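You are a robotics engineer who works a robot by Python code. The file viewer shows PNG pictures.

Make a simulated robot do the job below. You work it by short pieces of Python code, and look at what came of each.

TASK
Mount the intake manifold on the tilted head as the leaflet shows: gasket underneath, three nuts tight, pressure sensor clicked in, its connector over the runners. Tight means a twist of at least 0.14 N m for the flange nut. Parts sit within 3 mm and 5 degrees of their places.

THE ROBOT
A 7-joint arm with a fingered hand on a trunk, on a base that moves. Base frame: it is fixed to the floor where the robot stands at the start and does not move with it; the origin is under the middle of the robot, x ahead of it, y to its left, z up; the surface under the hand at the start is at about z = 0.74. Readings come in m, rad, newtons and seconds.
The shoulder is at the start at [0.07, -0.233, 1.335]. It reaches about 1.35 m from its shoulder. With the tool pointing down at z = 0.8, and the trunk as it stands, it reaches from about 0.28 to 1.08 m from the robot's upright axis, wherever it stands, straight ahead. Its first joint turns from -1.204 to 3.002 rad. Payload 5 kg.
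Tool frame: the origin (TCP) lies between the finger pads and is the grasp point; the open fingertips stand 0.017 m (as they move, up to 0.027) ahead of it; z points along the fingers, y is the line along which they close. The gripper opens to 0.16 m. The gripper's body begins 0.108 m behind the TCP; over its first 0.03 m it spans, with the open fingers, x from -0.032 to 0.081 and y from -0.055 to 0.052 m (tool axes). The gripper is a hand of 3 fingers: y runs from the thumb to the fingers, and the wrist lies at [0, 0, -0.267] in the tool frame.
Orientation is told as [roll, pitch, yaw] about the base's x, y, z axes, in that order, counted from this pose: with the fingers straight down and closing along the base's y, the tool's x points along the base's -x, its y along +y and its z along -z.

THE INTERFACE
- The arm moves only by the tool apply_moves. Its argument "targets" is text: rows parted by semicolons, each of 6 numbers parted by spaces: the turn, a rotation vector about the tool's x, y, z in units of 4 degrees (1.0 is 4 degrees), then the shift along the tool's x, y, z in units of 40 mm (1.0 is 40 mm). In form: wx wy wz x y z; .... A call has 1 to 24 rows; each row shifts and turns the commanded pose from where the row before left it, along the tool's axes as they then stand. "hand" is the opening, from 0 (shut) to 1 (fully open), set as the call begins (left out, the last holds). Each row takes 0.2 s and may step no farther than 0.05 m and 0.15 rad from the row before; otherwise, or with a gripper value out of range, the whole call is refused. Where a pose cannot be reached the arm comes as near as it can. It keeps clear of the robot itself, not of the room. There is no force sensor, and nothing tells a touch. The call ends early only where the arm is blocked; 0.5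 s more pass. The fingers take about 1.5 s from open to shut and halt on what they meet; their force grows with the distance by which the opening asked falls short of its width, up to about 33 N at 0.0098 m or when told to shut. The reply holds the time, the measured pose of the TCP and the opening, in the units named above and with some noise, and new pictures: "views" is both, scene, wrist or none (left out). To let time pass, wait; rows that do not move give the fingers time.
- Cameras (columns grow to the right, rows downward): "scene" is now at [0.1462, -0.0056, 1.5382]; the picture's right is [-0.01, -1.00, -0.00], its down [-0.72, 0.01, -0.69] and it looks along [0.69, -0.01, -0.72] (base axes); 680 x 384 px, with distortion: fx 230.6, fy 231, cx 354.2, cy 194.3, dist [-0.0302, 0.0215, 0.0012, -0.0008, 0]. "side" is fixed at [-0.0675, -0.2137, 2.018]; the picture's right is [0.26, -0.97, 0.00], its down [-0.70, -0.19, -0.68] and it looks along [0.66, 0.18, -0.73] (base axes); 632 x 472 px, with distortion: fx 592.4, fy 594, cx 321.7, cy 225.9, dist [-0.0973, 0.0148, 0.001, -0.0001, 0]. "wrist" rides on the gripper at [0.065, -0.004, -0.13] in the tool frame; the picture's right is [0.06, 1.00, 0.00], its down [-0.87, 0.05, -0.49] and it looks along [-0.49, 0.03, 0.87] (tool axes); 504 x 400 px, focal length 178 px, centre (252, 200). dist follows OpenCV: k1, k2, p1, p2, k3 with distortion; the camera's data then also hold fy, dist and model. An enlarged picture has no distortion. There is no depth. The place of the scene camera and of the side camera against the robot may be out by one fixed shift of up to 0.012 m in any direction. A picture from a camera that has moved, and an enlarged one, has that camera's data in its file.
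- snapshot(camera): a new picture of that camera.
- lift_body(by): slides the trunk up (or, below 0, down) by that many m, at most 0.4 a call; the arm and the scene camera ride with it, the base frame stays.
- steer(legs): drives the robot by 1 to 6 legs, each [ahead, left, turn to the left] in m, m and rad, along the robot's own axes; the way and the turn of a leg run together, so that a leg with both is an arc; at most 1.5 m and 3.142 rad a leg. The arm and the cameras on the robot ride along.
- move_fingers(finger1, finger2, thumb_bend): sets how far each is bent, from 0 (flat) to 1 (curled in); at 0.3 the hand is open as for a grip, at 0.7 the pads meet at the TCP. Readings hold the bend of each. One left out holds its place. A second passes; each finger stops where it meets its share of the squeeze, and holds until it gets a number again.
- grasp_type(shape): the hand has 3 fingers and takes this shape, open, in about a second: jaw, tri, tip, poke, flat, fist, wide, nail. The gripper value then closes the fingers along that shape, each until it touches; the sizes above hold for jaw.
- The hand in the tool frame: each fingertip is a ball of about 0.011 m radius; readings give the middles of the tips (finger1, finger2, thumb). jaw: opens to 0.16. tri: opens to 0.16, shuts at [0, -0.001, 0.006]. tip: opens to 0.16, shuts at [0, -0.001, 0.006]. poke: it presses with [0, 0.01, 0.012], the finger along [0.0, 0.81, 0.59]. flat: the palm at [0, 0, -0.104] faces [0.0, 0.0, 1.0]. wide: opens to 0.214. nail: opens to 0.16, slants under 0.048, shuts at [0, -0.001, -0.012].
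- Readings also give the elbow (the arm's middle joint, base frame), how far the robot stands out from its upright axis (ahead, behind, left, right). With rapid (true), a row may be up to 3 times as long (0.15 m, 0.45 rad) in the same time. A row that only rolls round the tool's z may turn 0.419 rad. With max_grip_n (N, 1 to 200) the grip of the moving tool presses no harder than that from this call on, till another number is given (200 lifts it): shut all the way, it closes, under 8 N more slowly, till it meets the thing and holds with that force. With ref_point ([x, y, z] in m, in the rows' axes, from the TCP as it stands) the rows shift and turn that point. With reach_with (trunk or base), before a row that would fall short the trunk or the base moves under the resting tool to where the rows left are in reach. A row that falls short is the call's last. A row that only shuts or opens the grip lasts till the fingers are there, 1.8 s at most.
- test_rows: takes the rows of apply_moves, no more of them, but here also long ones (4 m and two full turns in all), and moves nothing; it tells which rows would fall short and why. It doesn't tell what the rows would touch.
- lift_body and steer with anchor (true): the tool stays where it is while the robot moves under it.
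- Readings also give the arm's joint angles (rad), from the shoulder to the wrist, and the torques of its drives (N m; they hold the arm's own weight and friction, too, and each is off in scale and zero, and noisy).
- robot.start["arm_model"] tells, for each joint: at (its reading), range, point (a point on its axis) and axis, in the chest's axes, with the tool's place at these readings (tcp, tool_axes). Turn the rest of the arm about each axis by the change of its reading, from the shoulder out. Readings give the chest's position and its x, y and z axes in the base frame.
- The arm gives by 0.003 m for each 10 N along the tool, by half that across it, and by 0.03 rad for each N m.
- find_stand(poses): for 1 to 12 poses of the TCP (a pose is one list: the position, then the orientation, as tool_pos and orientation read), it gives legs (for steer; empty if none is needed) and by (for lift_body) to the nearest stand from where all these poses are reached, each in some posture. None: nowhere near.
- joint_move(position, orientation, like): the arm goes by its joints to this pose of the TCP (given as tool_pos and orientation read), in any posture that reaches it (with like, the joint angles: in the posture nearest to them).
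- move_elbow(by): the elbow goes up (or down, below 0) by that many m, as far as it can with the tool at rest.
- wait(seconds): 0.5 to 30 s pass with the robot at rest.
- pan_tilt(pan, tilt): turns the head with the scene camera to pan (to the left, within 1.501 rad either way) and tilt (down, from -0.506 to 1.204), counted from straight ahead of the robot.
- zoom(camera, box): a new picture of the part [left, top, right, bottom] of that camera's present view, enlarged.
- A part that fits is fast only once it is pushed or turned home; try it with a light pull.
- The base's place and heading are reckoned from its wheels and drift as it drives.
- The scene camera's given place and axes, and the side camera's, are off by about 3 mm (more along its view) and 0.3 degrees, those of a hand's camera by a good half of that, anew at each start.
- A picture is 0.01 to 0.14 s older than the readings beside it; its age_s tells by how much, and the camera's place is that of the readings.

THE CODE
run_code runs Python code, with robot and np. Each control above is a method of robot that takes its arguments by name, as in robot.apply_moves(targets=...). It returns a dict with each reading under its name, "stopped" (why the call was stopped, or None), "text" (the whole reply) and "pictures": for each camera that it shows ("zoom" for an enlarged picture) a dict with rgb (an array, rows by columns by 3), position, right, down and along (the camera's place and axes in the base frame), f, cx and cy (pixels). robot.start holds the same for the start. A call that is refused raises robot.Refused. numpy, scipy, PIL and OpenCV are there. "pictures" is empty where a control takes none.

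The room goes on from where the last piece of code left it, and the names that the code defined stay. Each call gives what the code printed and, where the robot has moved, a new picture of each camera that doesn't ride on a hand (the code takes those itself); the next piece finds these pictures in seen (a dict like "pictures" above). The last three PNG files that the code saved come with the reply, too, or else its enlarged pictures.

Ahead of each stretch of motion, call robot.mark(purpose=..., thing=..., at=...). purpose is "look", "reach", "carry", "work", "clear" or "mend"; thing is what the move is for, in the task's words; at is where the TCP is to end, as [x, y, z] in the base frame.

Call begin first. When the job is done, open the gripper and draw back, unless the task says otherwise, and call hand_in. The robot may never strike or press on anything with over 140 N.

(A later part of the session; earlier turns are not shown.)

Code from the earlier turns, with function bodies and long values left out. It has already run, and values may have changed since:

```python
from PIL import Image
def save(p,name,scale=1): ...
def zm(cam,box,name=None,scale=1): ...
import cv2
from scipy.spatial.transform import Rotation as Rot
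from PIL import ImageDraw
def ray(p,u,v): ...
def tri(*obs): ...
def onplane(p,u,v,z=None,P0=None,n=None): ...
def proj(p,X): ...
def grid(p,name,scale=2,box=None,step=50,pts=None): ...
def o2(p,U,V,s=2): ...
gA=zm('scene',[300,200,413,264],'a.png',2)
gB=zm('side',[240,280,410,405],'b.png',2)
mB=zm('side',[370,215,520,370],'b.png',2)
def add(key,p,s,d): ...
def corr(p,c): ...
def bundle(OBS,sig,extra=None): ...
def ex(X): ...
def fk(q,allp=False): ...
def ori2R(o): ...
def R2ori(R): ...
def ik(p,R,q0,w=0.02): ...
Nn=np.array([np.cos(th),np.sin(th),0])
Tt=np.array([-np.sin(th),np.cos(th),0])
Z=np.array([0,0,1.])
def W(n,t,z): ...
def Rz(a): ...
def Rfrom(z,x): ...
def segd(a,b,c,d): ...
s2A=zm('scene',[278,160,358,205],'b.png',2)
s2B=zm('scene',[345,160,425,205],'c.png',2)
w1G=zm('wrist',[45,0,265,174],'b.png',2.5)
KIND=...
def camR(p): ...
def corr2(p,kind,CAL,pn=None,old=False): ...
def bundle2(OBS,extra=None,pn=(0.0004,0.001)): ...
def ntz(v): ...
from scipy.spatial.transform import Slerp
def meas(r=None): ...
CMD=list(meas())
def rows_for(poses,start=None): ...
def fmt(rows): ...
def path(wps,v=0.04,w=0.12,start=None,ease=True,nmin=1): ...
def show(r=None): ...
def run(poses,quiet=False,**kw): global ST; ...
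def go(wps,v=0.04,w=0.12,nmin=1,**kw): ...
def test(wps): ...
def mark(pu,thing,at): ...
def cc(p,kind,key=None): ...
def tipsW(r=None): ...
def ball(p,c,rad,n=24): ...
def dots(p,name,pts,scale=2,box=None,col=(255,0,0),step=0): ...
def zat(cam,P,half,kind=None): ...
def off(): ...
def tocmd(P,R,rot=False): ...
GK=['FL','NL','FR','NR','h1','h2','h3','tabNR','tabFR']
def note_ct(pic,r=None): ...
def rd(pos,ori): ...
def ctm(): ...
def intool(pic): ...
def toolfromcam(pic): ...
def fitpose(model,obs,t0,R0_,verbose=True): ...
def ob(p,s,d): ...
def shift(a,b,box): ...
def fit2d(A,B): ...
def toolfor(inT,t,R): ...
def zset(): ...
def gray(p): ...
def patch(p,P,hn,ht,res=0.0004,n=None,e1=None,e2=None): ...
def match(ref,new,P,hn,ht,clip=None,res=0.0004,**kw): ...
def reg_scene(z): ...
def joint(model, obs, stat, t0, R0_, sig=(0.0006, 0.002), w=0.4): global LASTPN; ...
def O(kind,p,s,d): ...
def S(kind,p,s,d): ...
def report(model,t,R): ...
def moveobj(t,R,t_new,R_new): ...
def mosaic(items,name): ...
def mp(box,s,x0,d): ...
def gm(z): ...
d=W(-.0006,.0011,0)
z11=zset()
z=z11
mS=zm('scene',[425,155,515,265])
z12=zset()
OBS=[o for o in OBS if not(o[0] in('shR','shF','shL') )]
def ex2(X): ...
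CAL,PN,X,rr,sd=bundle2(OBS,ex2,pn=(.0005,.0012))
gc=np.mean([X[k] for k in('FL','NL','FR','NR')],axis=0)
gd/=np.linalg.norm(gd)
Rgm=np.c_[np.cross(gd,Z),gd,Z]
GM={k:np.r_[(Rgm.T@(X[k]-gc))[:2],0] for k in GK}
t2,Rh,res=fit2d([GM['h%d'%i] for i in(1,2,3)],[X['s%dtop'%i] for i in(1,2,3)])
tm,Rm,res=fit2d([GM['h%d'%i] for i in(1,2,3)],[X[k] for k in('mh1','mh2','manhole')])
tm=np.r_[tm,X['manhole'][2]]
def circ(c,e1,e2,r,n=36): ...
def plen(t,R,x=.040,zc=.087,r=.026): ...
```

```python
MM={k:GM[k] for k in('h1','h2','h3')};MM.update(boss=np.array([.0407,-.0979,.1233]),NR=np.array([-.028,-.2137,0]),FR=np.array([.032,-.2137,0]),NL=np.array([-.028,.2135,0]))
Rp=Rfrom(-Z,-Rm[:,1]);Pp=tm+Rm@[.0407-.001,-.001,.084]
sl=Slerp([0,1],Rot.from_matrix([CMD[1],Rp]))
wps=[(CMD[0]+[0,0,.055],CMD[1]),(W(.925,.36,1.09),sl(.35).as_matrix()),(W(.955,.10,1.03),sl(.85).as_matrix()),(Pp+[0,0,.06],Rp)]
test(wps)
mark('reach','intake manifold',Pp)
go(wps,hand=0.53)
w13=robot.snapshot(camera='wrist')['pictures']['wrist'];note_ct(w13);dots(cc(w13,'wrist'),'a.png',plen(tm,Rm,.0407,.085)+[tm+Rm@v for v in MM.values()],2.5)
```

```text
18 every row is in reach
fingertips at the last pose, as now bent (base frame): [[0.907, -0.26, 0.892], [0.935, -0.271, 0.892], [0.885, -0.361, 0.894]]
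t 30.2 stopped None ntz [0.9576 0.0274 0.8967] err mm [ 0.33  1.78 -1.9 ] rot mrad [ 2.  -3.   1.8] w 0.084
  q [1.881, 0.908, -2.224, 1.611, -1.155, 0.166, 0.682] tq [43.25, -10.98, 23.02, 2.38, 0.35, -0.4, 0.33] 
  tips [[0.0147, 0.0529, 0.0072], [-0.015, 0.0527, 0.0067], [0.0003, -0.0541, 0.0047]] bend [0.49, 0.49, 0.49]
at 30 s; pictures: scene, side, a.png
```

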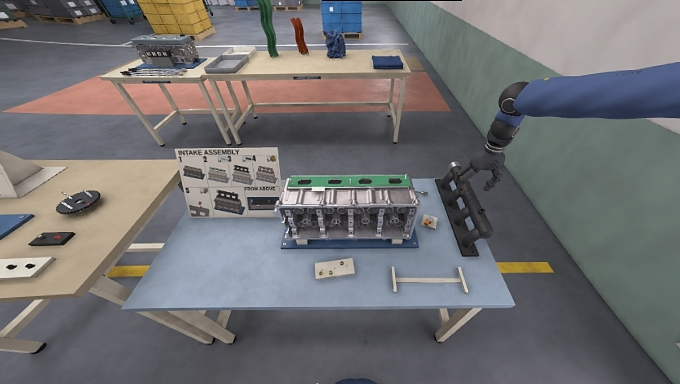

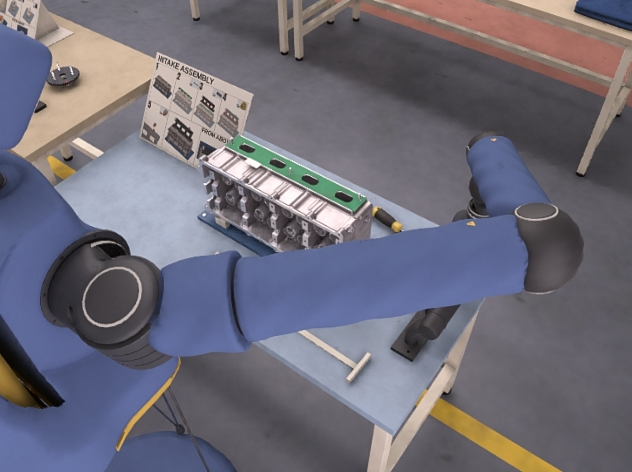

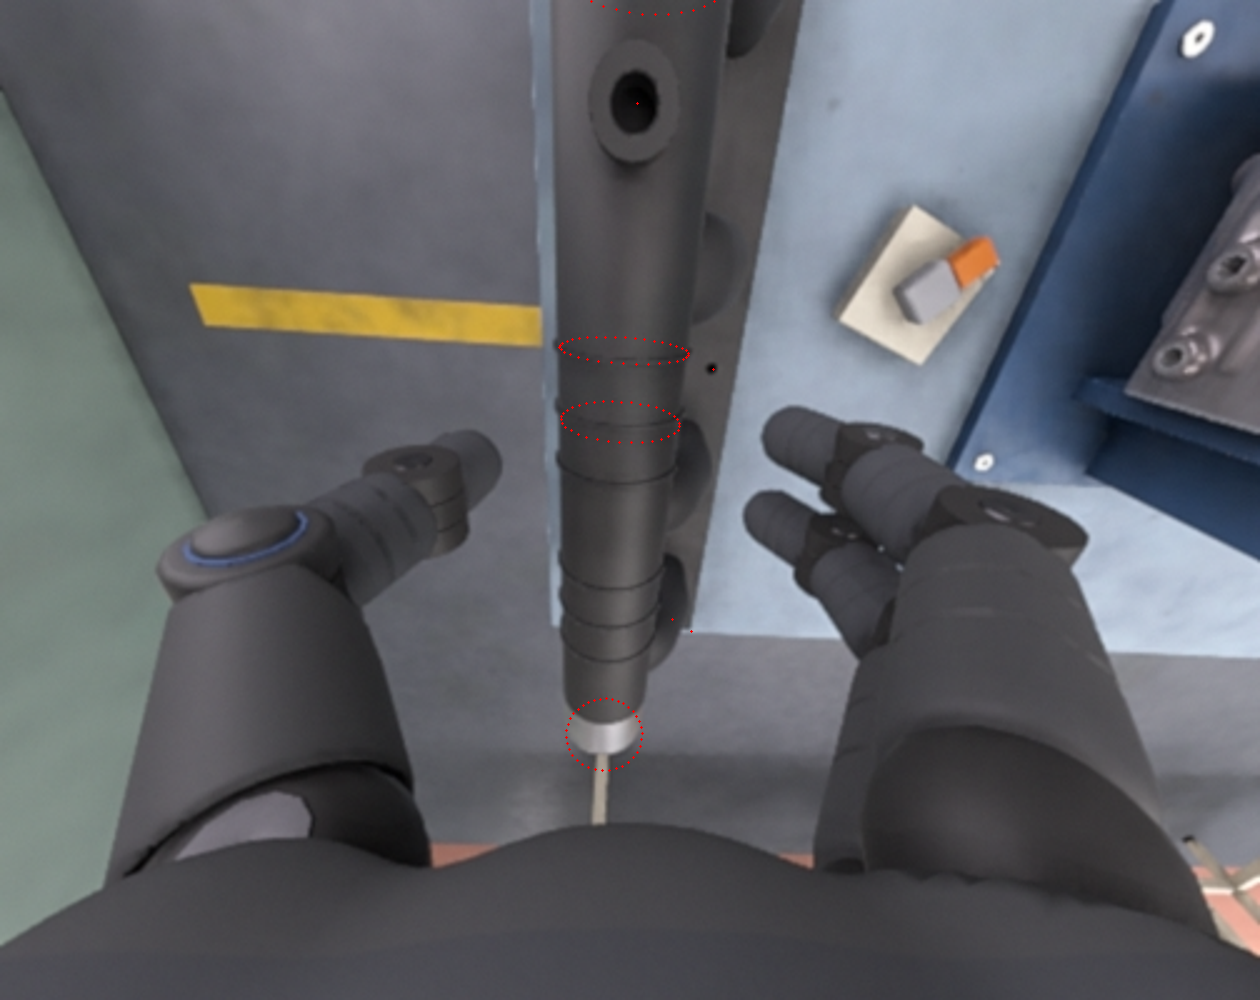

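```python
ref13=zset();ref13['dM']=zm('side',[240,128,345,207])
wS=zm('wrist',[315,70,415,150]);wBo=zm('wrist',[204,0,304,80]);sS=zm('scene',[408,208,456,235])
save(wS,'a.png',2);save(wBo,'b.png',2);save(sS,'c.png',2)
go([(Pp,Rp)],v=0.02)
run([(CMD[0],CMD[1])],hand=0.0,max_grip_n=200)
```

```text
t 31.4 stopped None ntz [0.9567 0.0264 0.8405] err mm [-0.58  0.8   1.9 ] rot mrad [ 4.   2.  -0.2] w 0.084
  q [1.758, 0.909, -2.162, 1.569, -1.126, 0.11, 0.656] tq [44.21, -6.63, 22.38, 2.7, 0.31, -0.48, 0.31] 
  tips [[0.0147, 0.0529, 0.0072], [-0.015, 0.0527, 0.0067], [0.0003, -0.0541, 0.0047]] bend [0.49, 0.49, 0.49]
t 34.1 stopped None ntz [0.9568 0.0266 0.8401] err mm [-0.43  0.96  1.5 ] rot mrad [ 6.   0.  -0.2] w 0.0473
  q [1.756, 0.911, -2.162, 1.569, -1.124, 0.11, 0.656] tq [45.98, -5.39, 22.99, 3.74, -0.14, -0.66, 0.41] 
  tips [[0.0143, 0.0304, 0.0053], [-0.0148, 0.031, 0.0072], [0.0001, -0.0378, 0.0033]] bend [0.6, 0.6, 0.57]
at 34 s; pictures: scene, side, a.png, b.png, c.png
```

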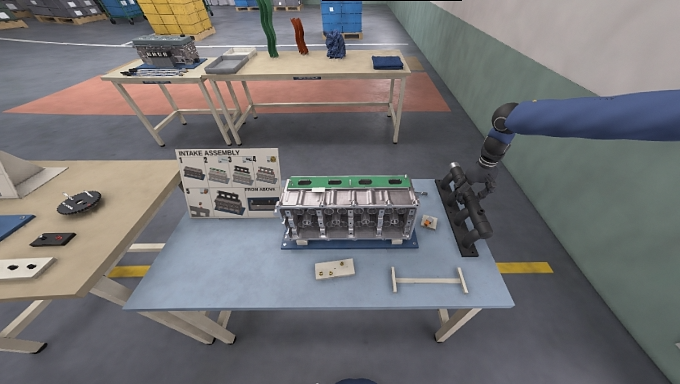

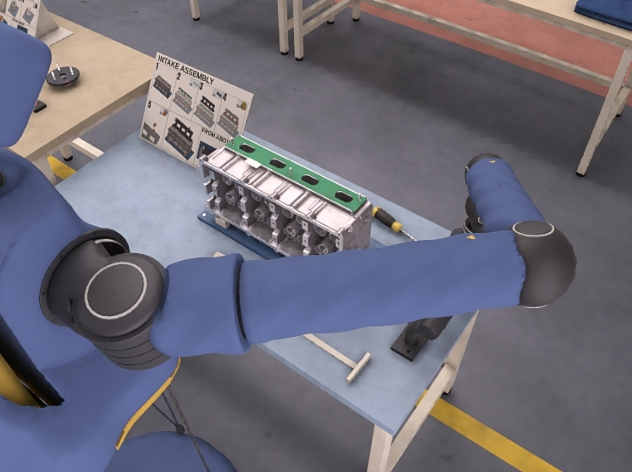

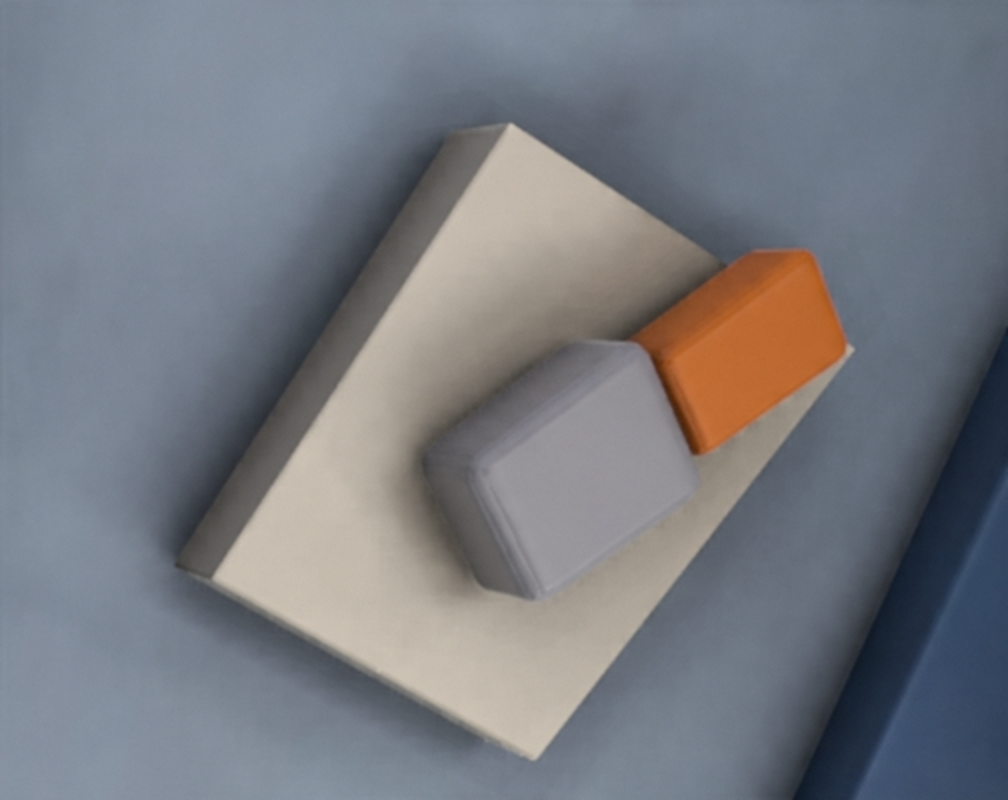

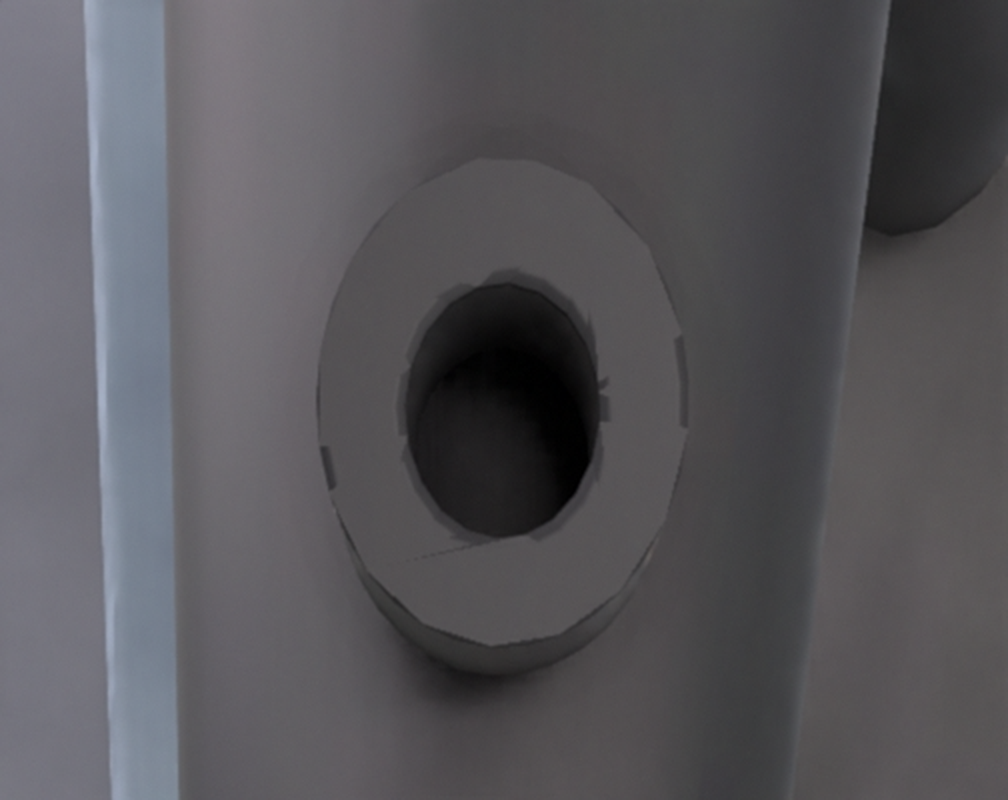

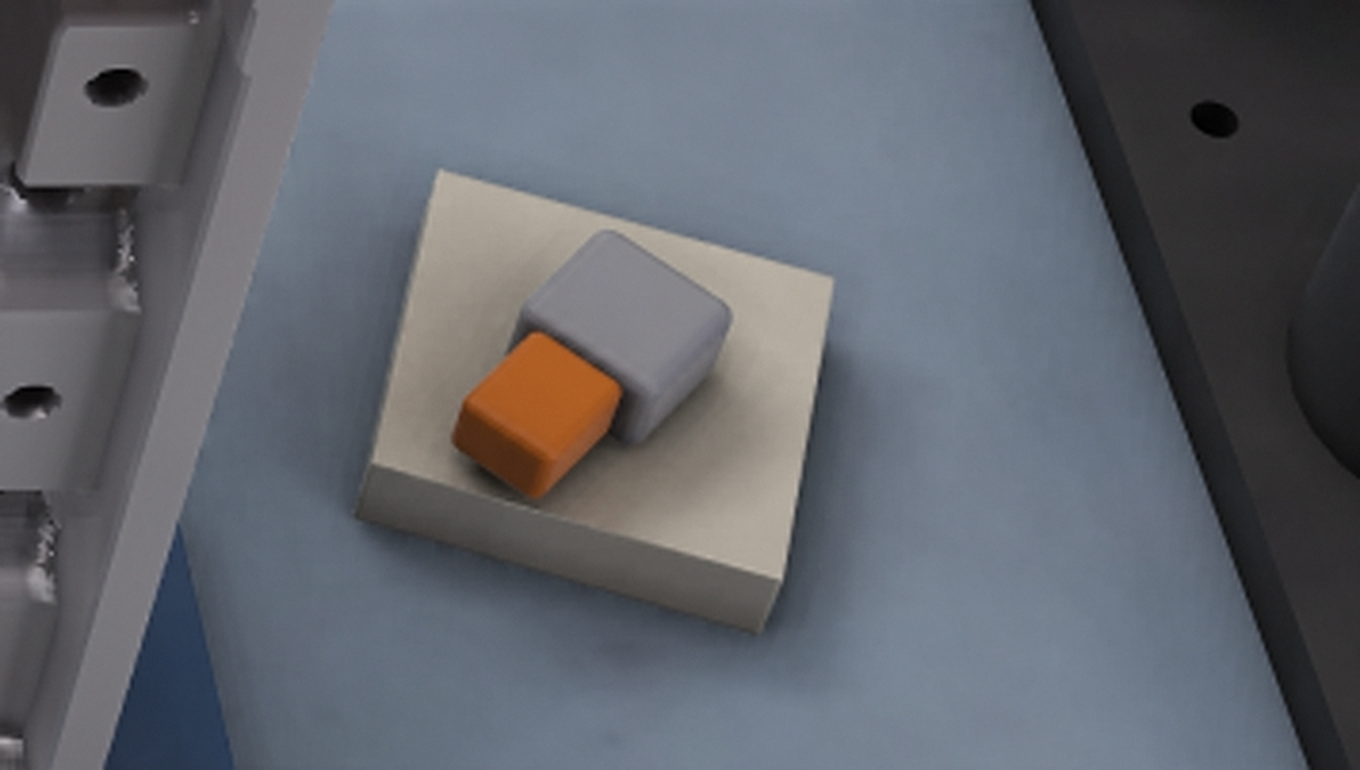

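```python
w14=robot.snapshot(camera='wrist')['pictures']['wrist'];note_ct(w14)
mark('carry','intake manifold',W(.95,.52,1.085))
go([(CMD[0]+[0,0,.045],CMD[1])],v=0.014)
w15=robot.snapshot(camera='wrist')['pictures']['wrist'];note_ct(w15)
Image.fromarray(np.hstack([w14['rgb'][:,130:380],w15['rgb'][:,130:380]])).resize((1250,1000),Image.BICUBIC).save('a.png')
mS2=zm('scene',[425,150,515,260]);save(mS2,'b.png',2)
```

```text
t 36.1 stopped None ntz [0.956  0.0235 0.8849] err mm [-1.29 -2.14  1.3 ] rot mrad [-1.   2.   1.8] w 0.0466
  q [1.81, 0.929, -2.136, 1.599, -1.196, 0.124, 0.658] tq [50.91, -8.76, 26.9, 1.83, 0.25, -0.48, 0.4] 
  tips [[0.0143, 0.0304, 0.0053], [-0.0148, 0.031, 0.0072], [0.0001, -0.0378, 0.0033]] bend [0.6, 0.6, 0.57]
at 36 s; pictures: scene, side, a.png, b.png
```

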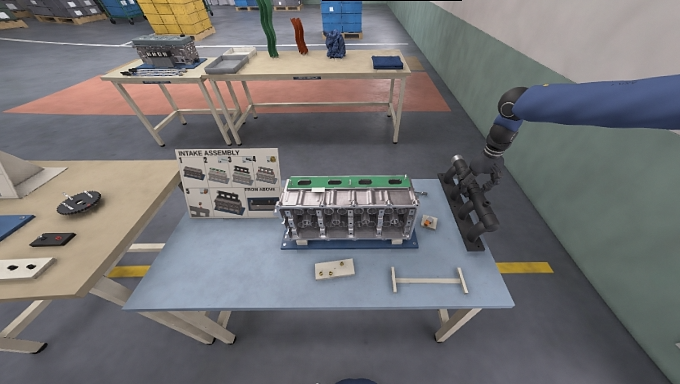

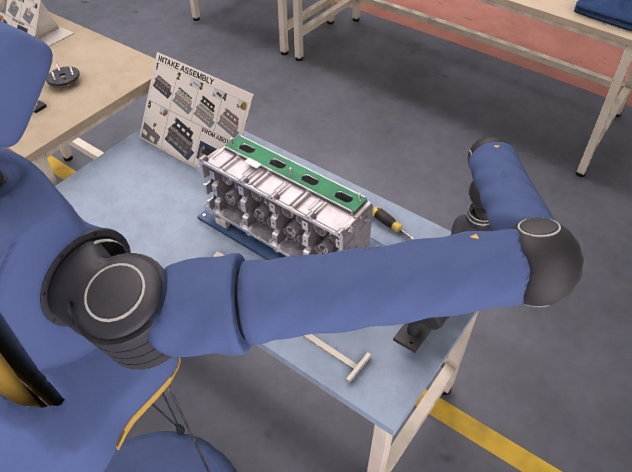

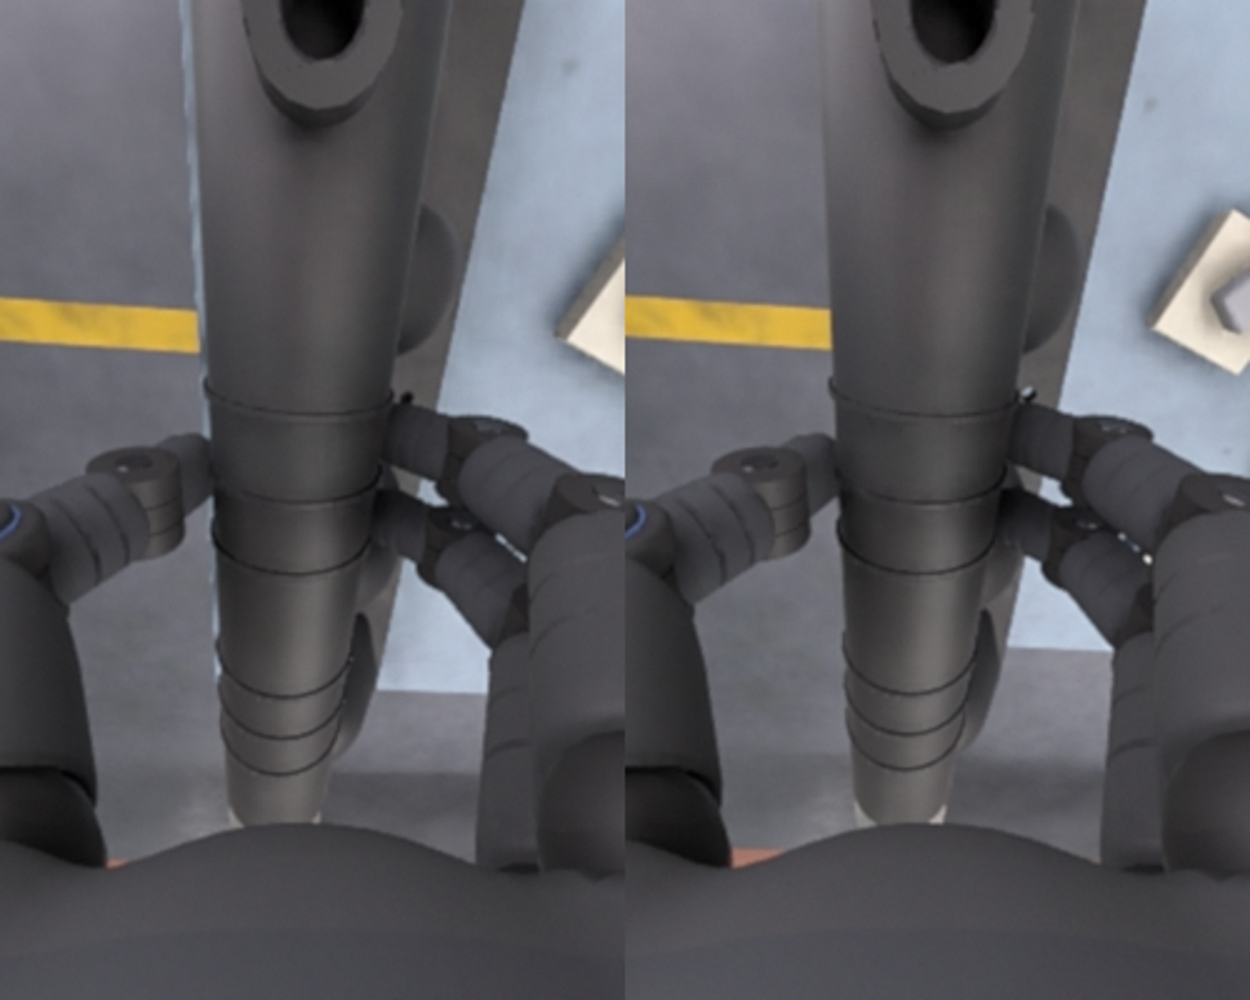

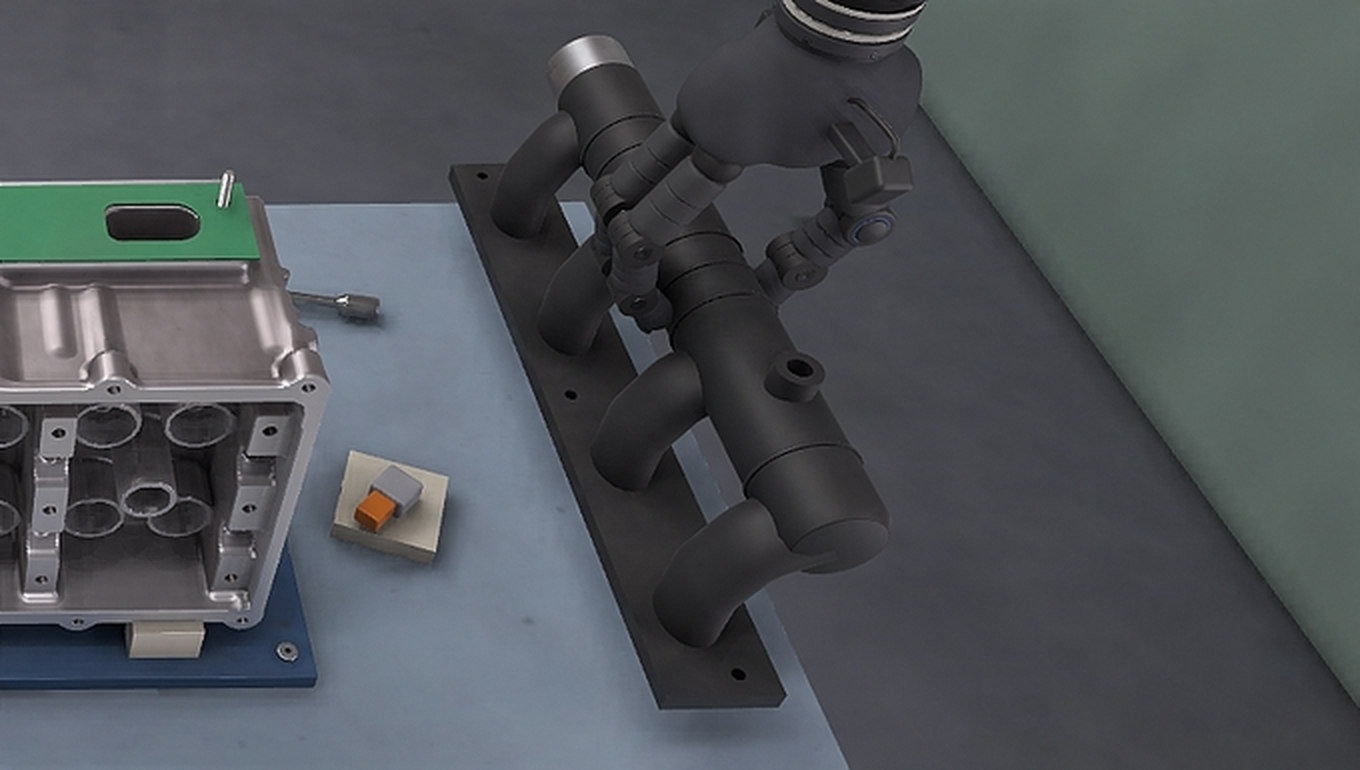

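```python
wq=zm('wrist',[250,120,334,187])
o=ob(cc(mS2,'scene'),2,{'h1':(482,176),'h2':(571,395),'h3':(739,674),'boss':(800,369),'FR':(787,695),'NL':(452,165)})+[('h2',cc(w15,'wrist'),130+(1028-625+.5)/2.5-.5,(395+.5)/2.5-.5)]
tq,Rq=fitpose(MM,o,tm+[0,0,.045],Rm)
p,R=meas();p2,R2=toolfromcam(w15);p=(p+p2)/2
MinT=(R.T@(tq-p),R.T@Rq);print(MinT[0],np.degrees(ntz(Rot.from_matrix(Rq@Rm.T).as_rotvec())))
Pf,Rf=toolfor(MinT,np.r_[t2,1.0059+.010+.016],Rh);print(ntz(Pf))
sl=Slerp([0,1],Rot.from_matrix([CMD[1],Rf]))
wps=[(W(.955,.04,1.03),sl(.03).as_matrix()),(W(.95,.12,1.15),sl(.2).as_matrix()),(W(.95,.40,1.17),sl(.85).as_matrix()),(Pf+[0,0,.02],Rf),(Pf,Rf)]
for pp,RR in path(wps,.035,.1):
    t_,R_=pp+RR@MinT[0],RR@MinT[1];print(np.round(ntz(t_+R_@[-.028,.2135,-.01]),3),np.round(ntz(t_+R_@[-.028,0,-.01]),3),np.round(ntz(t_+R_@[-.028,-.2135,-.01]),3))
test(wps)
```

```text
res [-0.1  0.1  0.3  0.3  0.6  0.3 -0.   0.1 -0.4 -0.5  0.2  0.   0.4  1. ]
[-0.0019  0.0361  0.0895] [-1.5362  0.7233  0.2001]
[0.9471 0.5176 1.1204]
[1.172 0.092 0.801] [0.958 0.09  0.804] [0.745 0.088 0.806]
[1.171 0.096 0.837] [0.957 0.092 0.839] [0.744 0.087 0.842]
[1.169 0.102 0.871] [0.956 0.095 0.874] [0.743 0.088 0.876]
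[1.168 0.109 0.904] [0.955 0.1   0.907] [0.741 0.091 0.909]
[1.165 0.12  0.936] [0.952 0.106 0.938] [0.739 0.091 0.941]
[1.159 0.147 0.972] [0.947 0.119 0.974] [0.735 0.091 0.977]
[1.151 0.18  1.007] [0.942 0.138 1.01 ] [0.732 0.097 1.012]
[1.143 0.216 1.035] [0.936 0.161 1.038] [0.73  0.106 1.04 ]
[1.133 0.251 1.048] [0.931 0.183 1.05 ] [0.729 0.115 1.053]
[1.119 0.291 1.052] [0.924 0.204 1.054] [0.73  0.116 1.057]
[1.103 0.331 1.055] [0.918 0.225 1.058] [0.733 0.119 1.061]
[1.086 0.37  1.059] [0.913 0.246 1.061] [0.739 0.123 1.064]
[1.068 0.409 1.061] [0.907 0.269 1.064] [0.746 0.128 1.066]
[1.049 0.447 1.064] [0.903 0.291 1.066] [0.756 0.136 1.068]
[1.029 0.483 1.066] [0.899 0.314 1.068] [0.768 0.146 1.07 ]
[1.009 0.519 1.067] [0.895 0.338 1.069] [0.782 0.157 1.071]
[0.987 0.553 1.069] [0.892 0.362 1.07 ] [0.797 0.17  1.072]
[0.965 0.585 1.07 ] [0.889 0.385 1.071] [0.813 0.186 1.072]
[0.943 0.616 1.07 ] [0.887 0.41  1.071] [0.831 0.204 1.072]
[0.925 0.649 1.07 ] [0.885 0.439 1.07 ] [0.845 0.229 1.071]
[0.909 0.69  1.064] [0.883 0.479 1.064] [0.857 0.267 1.065]
[0.893 0.724 1.054] [0.881 0.511 1.054] [0.87  0.298 1.054]
[0.88  0.734 1.039] [0.881 0.52  1.039] [0.881 0.307 1.039]
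[0.88  0.734 1.022] [0.881 0.52  1.022] [0.881 0.307 1.022]
21 every row is in reach
fingertips at the last pose, as now bent (base frame): [[1.032, 0.149, 1.115], [1.043, 0.177, 1.116], [1.102, 0.139, 1.116]]
at 36 s; pictures: scene, side, 157_zoom.png
```

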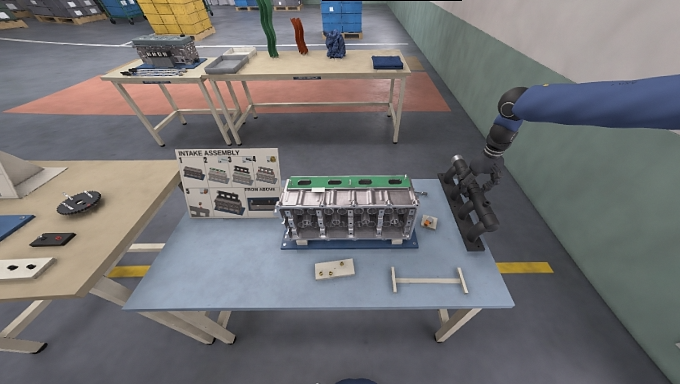

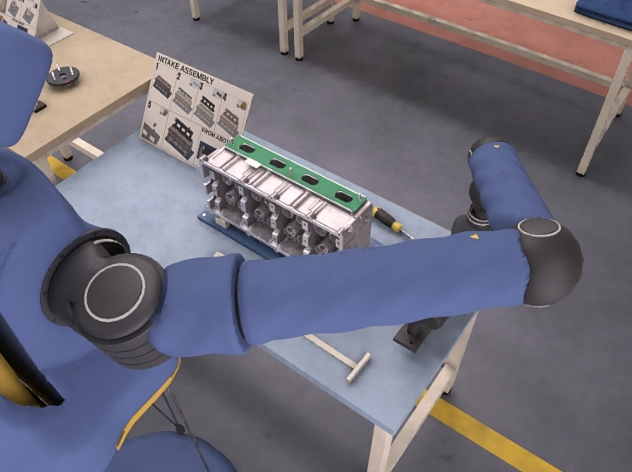

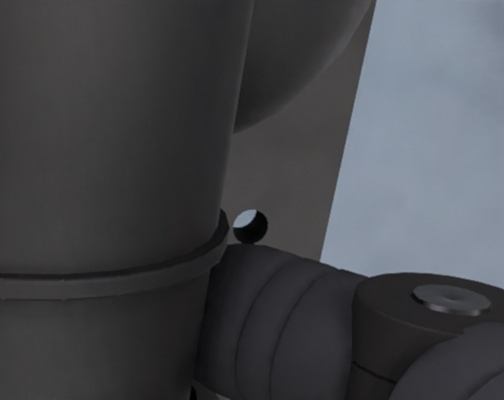

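```python
go(wps,v=.036,w=.105)
def zset2():
    return dict(sL=zm('scene',[270,150,350,195]),sR=zm('scene',[345,150,425,195]),dL=zm('side',[195,110,300,189]),dR=zm('side',[290,160,395,239]),wM=zm('wrist',[250,120,334,187]))
y1=zset2();note_ct(y1['wM'])
save(y1['sL'],'a.png',2);save(y1['sR'],'b.png',2)
mosaic([(y1['dL'],(130,60,330,290),2),(y1['dR'],(300,60,500,290),2),(y1['wM'],(180,100,380,330),2)],'c.png')
```

```text
t 41.8 stopped None ntz [0.9454 0.5149 1.1199] err mm [-1.74 -2.63 -0.51] rot mrad [ 7.3 -1.8 -3. ] w 0.0464
  q [2.122, 0.264, -2.087, 1.676, -1.145, 0.51, -0.18] tq [55.76, 3.9, 23.69, -5.72, 0.17, -0.2, 0.47] 
  tips [[0.0143, 0.0304, 0.0053], [-0.015, 0.0304, 0.0072], [0.0004, -0.0372, 0.0042]] bend [0.6, 0.6, 0.57]
at 42 s; pictures: scene, side, a.png, b.png, c.png
```

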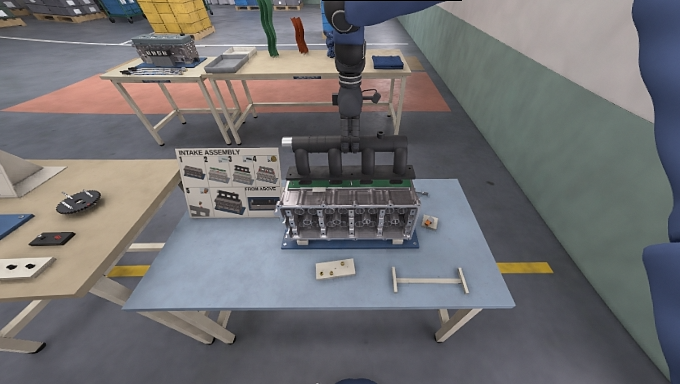

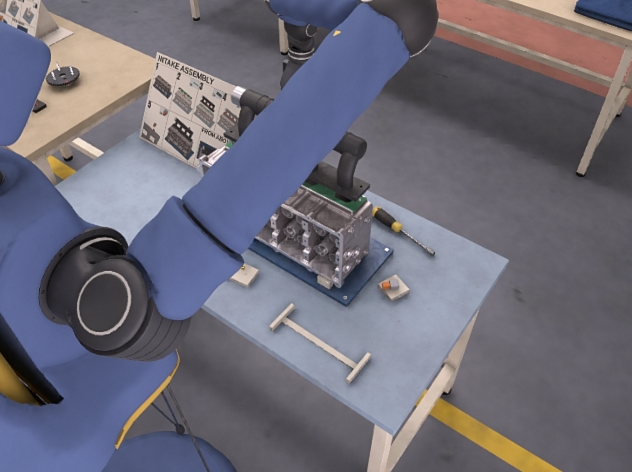

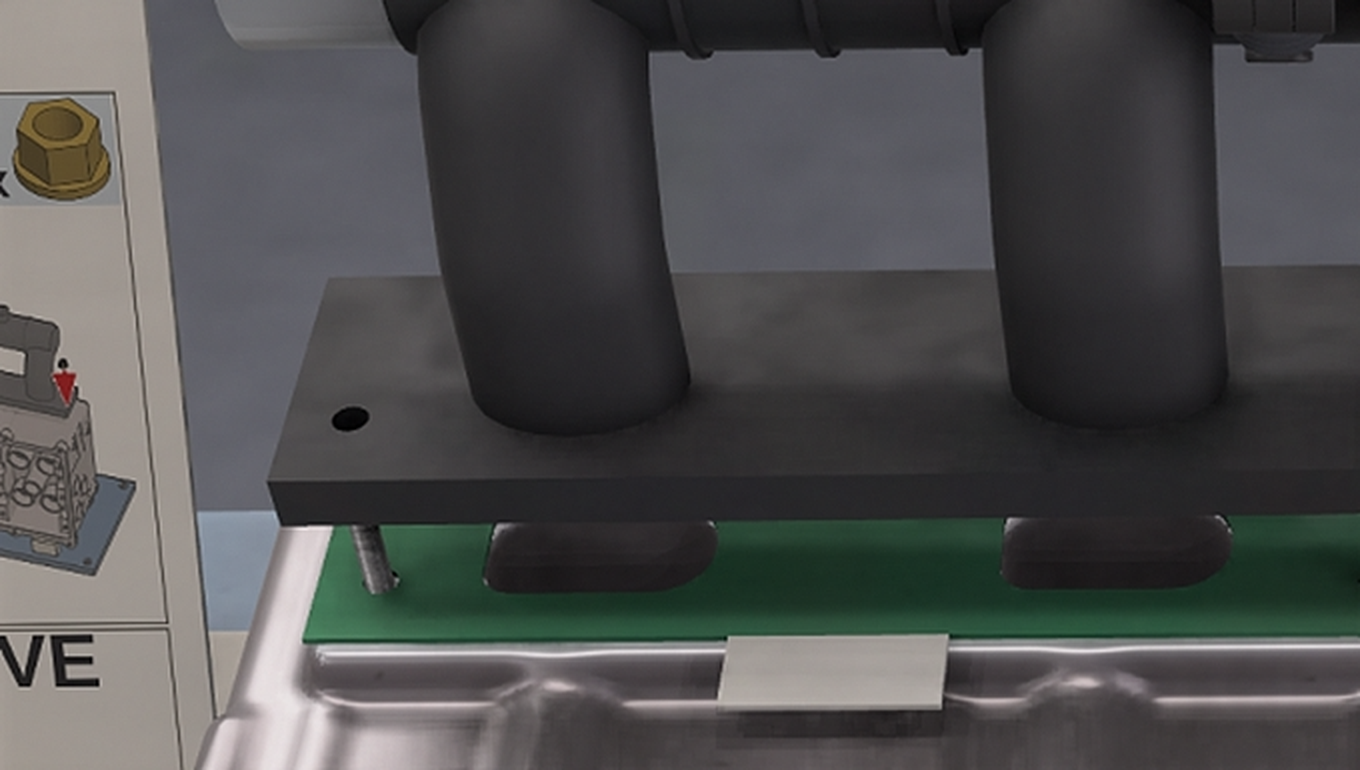

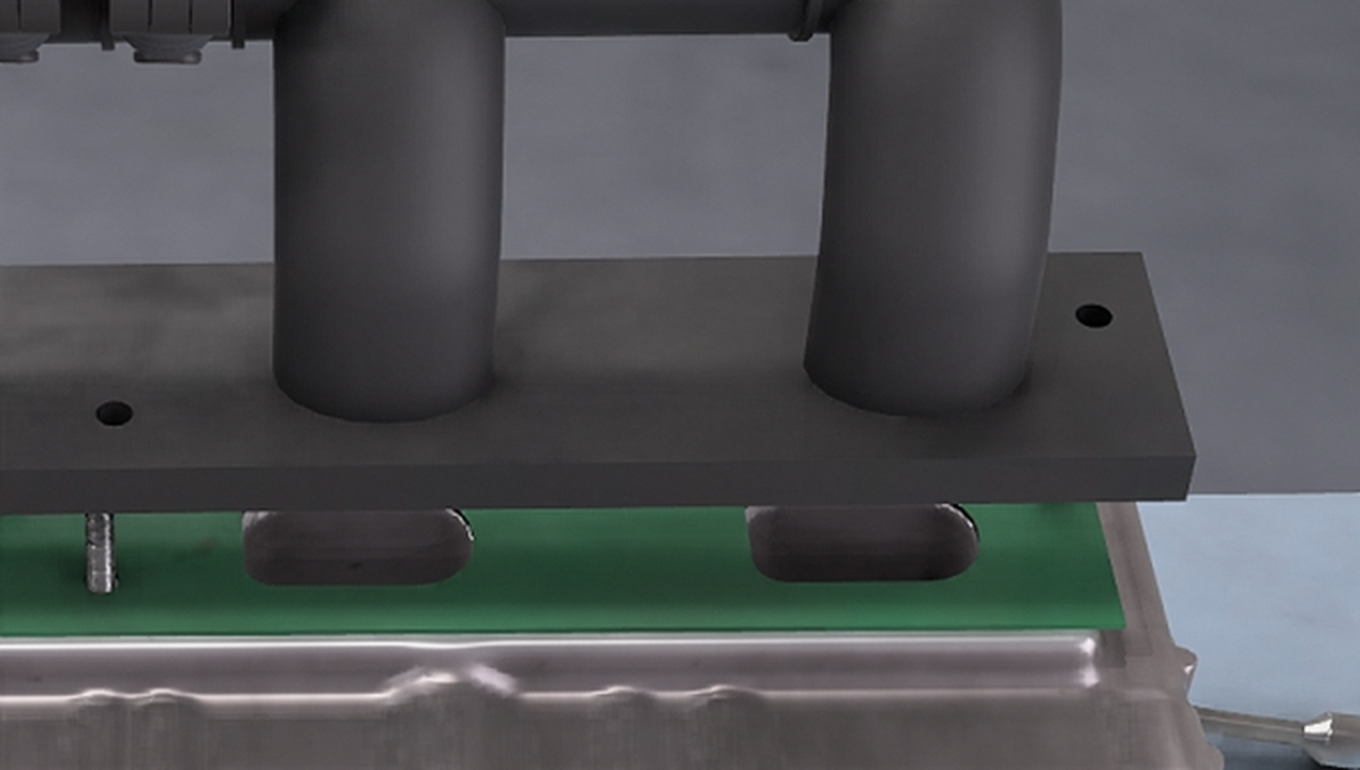

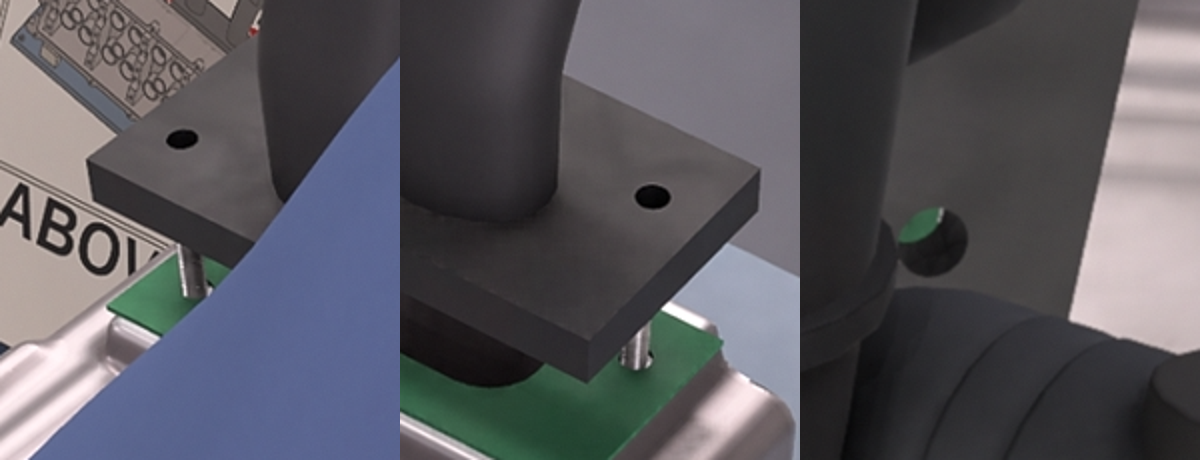

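```python
def crop_at(p,P,h=20,s=10,pts=()):
    u,v=proj(p,P);b=(int(u)-h,int(v)-h,int(u)+h,int(v)+h)
    im=Image.fromarray(p['rgb']).crop(b).resize((2*h*s,2*h*s),Image.BICUBIC);d=ImageDraw.Draw(im)
    for Q in pts:
        a,c=proj(p,Q);U,V=(a-b[0]+.5)*s-.5,(c-b[1]+.5)*s-.5;d.ellipse([U-1,V-1,U+1,V+1],fill=(255,0,0))
    return im,b
def tile(ims,name,cols=3):
    w,h=ims[0].size;o=Image.new('RGB',(w*cols,h*((len(ims)+cols-1)//cols)))
    for i,im in enumerate(ims): o.paste(im,(w*(i%cols),h*(i//cols)))
    o.save(name)
ST_=[X['s%dtop'%i] for i in(1,2,3)]
def studpts(P): return circ(P,Nn,Tt,.002,12)+circ(P-[0,0,.001],Nn,Tt,.003,16)+circ(P-[0,0,.021],Nn,Tt,.003,16)
ims=[crop_at(cc(ref13[k],'scene'),P-[0,0,.01],34,6,studpts(P))[0] for k,P in zip(('sL','sR','sR'),ST_)]+[crop_at(cc(ref13[k],'side','side'),P-[0,0,.01],34,6,studpts(P))[0] for k,P in zip(('dL','dM','dR'),ST_)]
tile(ims,'a.png')
```

```text
at 42 s; pictures: a.png
```

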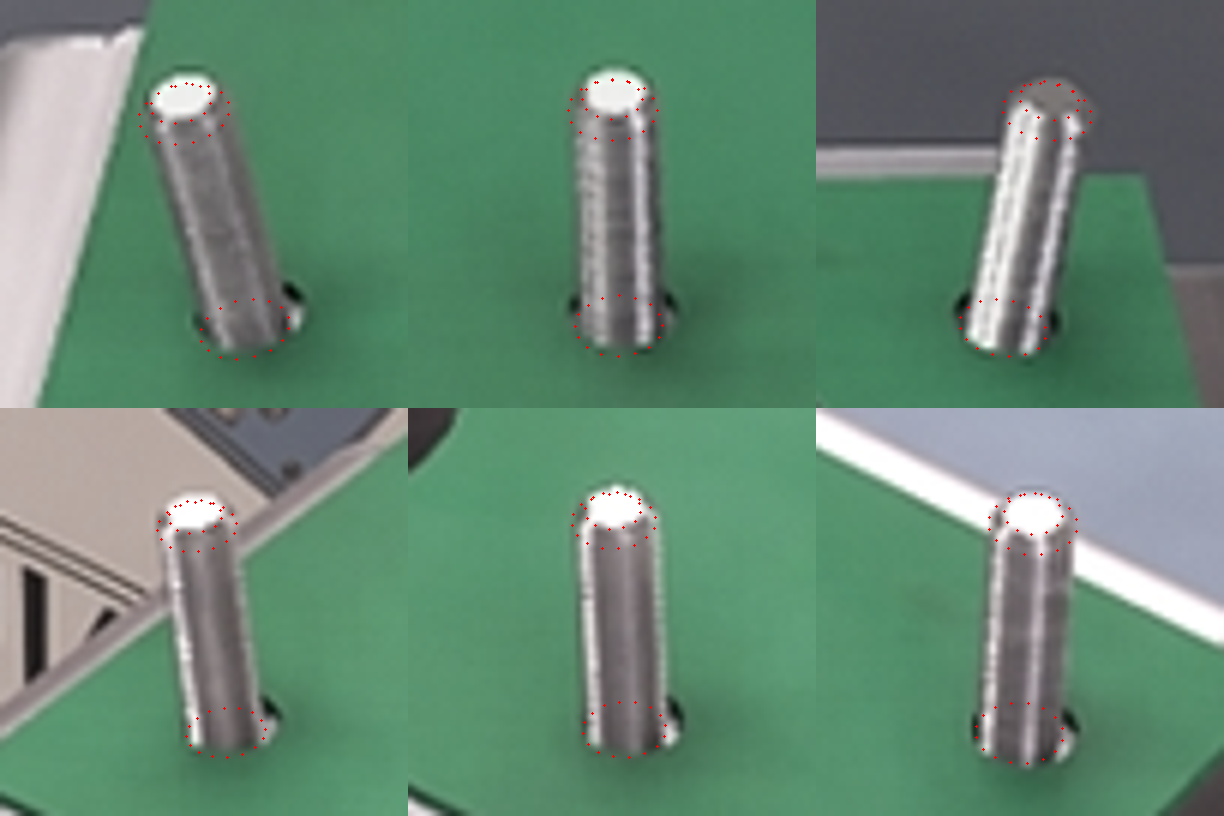

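```python
def shiftcam(p,P,uv):
    q=dict(p);d=np.array(uv)-proj(p,P);q['cx']=p['cx']+d[0];q['cy']=p['cy']+d[1];return q
REF={};DOFF={}
for i,(k,uv) in enumerate(zip(('sL','sR','sR'),((183,96),(206,92),(234,98)))):
    p=cc(ref13[k],'scene');b=crop_at(p,ST_[i]-[0,0,.01],34,6)[1];REF[i]=shiftcam(p,ST_[i],[b[0]+(uv[0]+.5)/6-.5,b[1]+(uv[1]+.5)/6-.5])
for i,(k,uv) in enumerate(zip(('dL','dM','dR'),((192,104),(206,100),(217,105)))):
    p=cc(ref13[k],'side','side');b=crop_at(p,ST_[i]-[0,0,.01],34,6)[1];DOFF[i]=(np.array([b[0]+(uv[0]+.5)/6-.5,b[1]+(uv[1]+.5)/6-.5])-proj(p,ST_[i]))/p['f']
def sidecam(p,i):
    q=cc(p,'side','side');q['cx']+=DOFF[i][0]*q['f'];q['cy']+=DOFF[i][1]*q['f'];return q
def chroma(p):
    a=cv2.GaussianBlur(p['rgb'].astype(np.float32),(0,0),.7);c=np.clip((a[...,1]-a[...,0])/(a.sum(2)+30)*1500,0,120).astype(np.uint8)
    q=dict(p);q['rgb']=np.dstack([c]*3);return q
ZG=0.9848
gW=lambda x,y: np.r_[t2,ZG]+Rh@[x,y,0]
REGP={0:[(gW(-.024,.208),.007,.012),(gW(-.018,.14),.013,.012)],1:[(gW(-.018,-.04),.013,.012)],2:[(gW(-.024,-.208),.007,.012),(gW(-.018,-.18),.013,.012)]}
def scenecam(p,i,v=True):
    q=cc(p,'scene');ds=[]
    for P,hn,ht in REGP[i]:
        d,c=match(chroma(REF[i]),chroma(q),P,hn,ht)
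        if v: print('  reg',i,None if d is None else np.round(ntz(d)*1e3,2),round(c,3))
        if c>.8: ds.append(proj(q,P+d)-proj(q,P))
    d=np.mean(ds,axis=0);q['cx']+=d[0];q['cy']+=d[1];return q
def darkc(p,uv,h=13):
    u,v=int(round(uv[0])),int(round(uv[1]));g=gray(p)[v-h:v+h+1,u-h:u+h+1]
    bg=np.median(np.r_[g[0],g[-1],g[:,0],g[:,-1]]);lo=np.percentile(g,5);w=np.clip(((bg-g)/(bg-lo)-.3)/.4,0,1)
    n,lab=cv2.connectedComponents((w>0).astype(np.uint8));l=np.argmax([w[lab==j].sum() if j else 0 for j in range(n)]);w=w*(lab==l)
    yy,xx=np.mgrid[-h:h+1,-h:h+1];return np.array([u+(w*xx).sum()/w.sum(),v+(w*yy).sum()/w.sum()])
def measure_man(y,t0,R0_,extra=()):
    cams=[('h1',scenecam(y['sL'],0)),('h2',scenecam(y['sR'],1)),('h3',scenecam(y['sR'],2)),('h1',sidecam(y['dL'],0)),('h3',sidecam(y['dR'],2))]
    o=[];ims=[]
    for k,q in cams:
        uv=darkc(q,darkc(q,proj(q,t0+R0_@MM[k]),20));o.append((k,q,*uv))
    for k in('h1','h3'): 
        P,e=tri(*[a[1:] for a in o if a[0]==k]);print(k,np.round(ntz(P-X['s%stop'%k[1]])*1e3,2),e*1e3)
    return o
p,R=meas();t0,R0m=p+R@MinT[0],R@MinT[1]
o=measure_man(y1,t0,R0m)
cs=[a[1] for a in o]
o+=ob(cs[0],2,{'NL':(268,482)})+ob(cs[2],2,{'FR':(1142,252),'NR':(1196,456)})+ob(cs[3],1,mp((130,60),2,0,{'NL':(87,159)}))+ob(cs[4],1,mp((300,60),2,400,{'FR':(761,168),'NR':(588,340)}))
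o+=ob(cs[0],2,{'NLb':(281,526)})+ob(cs[2],2,{'NRb':(1187,500)})+ob(cs[3],1,mp((130,60),2,0,{'NLb':(92,199)}))+ob(cs[4],1,mp((300,60),2,400,{'FRb':(758,211),'NRb':(587,383)}))
for k in('NL','NLb','NR','NRb','FR'): print(k,Rh.T@(tri(*[a[1:] for a in o if a[0]==k])[0]-np.r_[t2,1.0059]))
```

```text
reg 0 [ 0.7  -0.11  0.  ] 0.997
  reg 0 [ 0.46 -0.41  0.  ] 0.995
  reg 1 [0.32 0.22 0.  ] 0.993
  reg 2 [0.   0.29 0.  ] 0.996
  reg 2 [-0.16 -0.13 -0.  ] 0.994
h1 [-0.03 -3.11 24.14] [0.001 0.001]
h3 [-2.74 -3.7  28.93] [0.0842 0.0842]
NL [-0.0285  0.2103  0.0235]
NLb [-0.0291  0.2101  0.0125]
NR [-0.0317 -0.2178  0.0288]
NRb [-0.0317 -0.2182  0.0172]
FR [ 0.03   -0.2184  0.0292]
at 42 s; pictures: none, as the robot has not moved
```

```python
MM.update(NL=np.array([-.0285,.2135,0]),NR=np.array([-.029,-.2138,0]),FR=np.array([.0325,-.2138,0]))
for k in('NL','NR','FR'): MM[k+'b']=MM[k]-[0,0,.011]
tq,Rq=fitpose(MM,o,t0,R0m);report(MM,tq,Rq)
go([moveobj(tq,Rq,np.r_[t2,1.0059+.011+.0035],Rh)],nmin=4)
y2=zset2();note_ct(y2['wM'])
o=measure_man(y2,np.r_[t2,1.0205],Rh)
def mm_(y):
    mosaic([(y['sL'],(120,150,240,340),4),(y['sR'],(10,150,90,340),4),(y['sR'],(490,150,610,340),4)],'a.png')
    mosaic([(y['dL'],(130,60,330,290),2),(y['dR'],(300,60,500,290),2),(y['wM'],(180,100,380,330),2)],'b.png')
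mm_(y2)
```

```text
res [ 1.4  0.4  0.4  0.4  1.1  0.1 -0.4  0.6  1.2  0.2  0.7 -0.4 -1.   0.5 -0.1  0.4 -0.7  0.1 -1.1 -0.2  0.1  0.2  0.7 -1.8 -0.7 -0.8  0.1 -0.5 -0.8
 -1.9 -0.2 -1.5]
1 hole-stud mm [-1.16 -4.02 24.93]
2 hole-stud mm [-1.86 -4.02 26.8 ]
3 hole-stud mm [-2.57 -4.16 28.83]
rot mrad [-9.2888 -9.0951 -3.4663]
t 43.6 stopped None ntz [0.9462 0.5207 1.1086] err mm [-3.57 -0.28  0.93] rot mrad [-1.   0.1  4.7] w 0.0464
  q [2.105, 0.253, -2.091, 1.66, -1.141, 0.511, -0.192] tq [56.22, 4.2, 24.65, -5.9, 0.14, -0.19, 0.4] 
  tips [[0.0143, 0.0304, 0.0053], [-0.015, 0.0304, 0.0072], [0.0004, -0.0372, 0.0042]] bend [0.6, 0.6, 0.57]
  reg 0 [ 0.71 -0.14  0.  ] 0.995
  reg 0 [ 0.5  -0.46  0.  ] 0.991
  reg 1 [0.36 0.43 0.  ] 0.993
  reg 2 [0.06 0.25 0.  ] 0.994
  reg 2 [-0.07 -0.21 -0.  ] 0.992
h1 [-1.04  1.72 13.75] [0.0484 0.0484]
h3 [-0.23  1.22 17.85] [0.1059 0.1059]
at 44 s; pictures: scene, side, a.png, b.png
```

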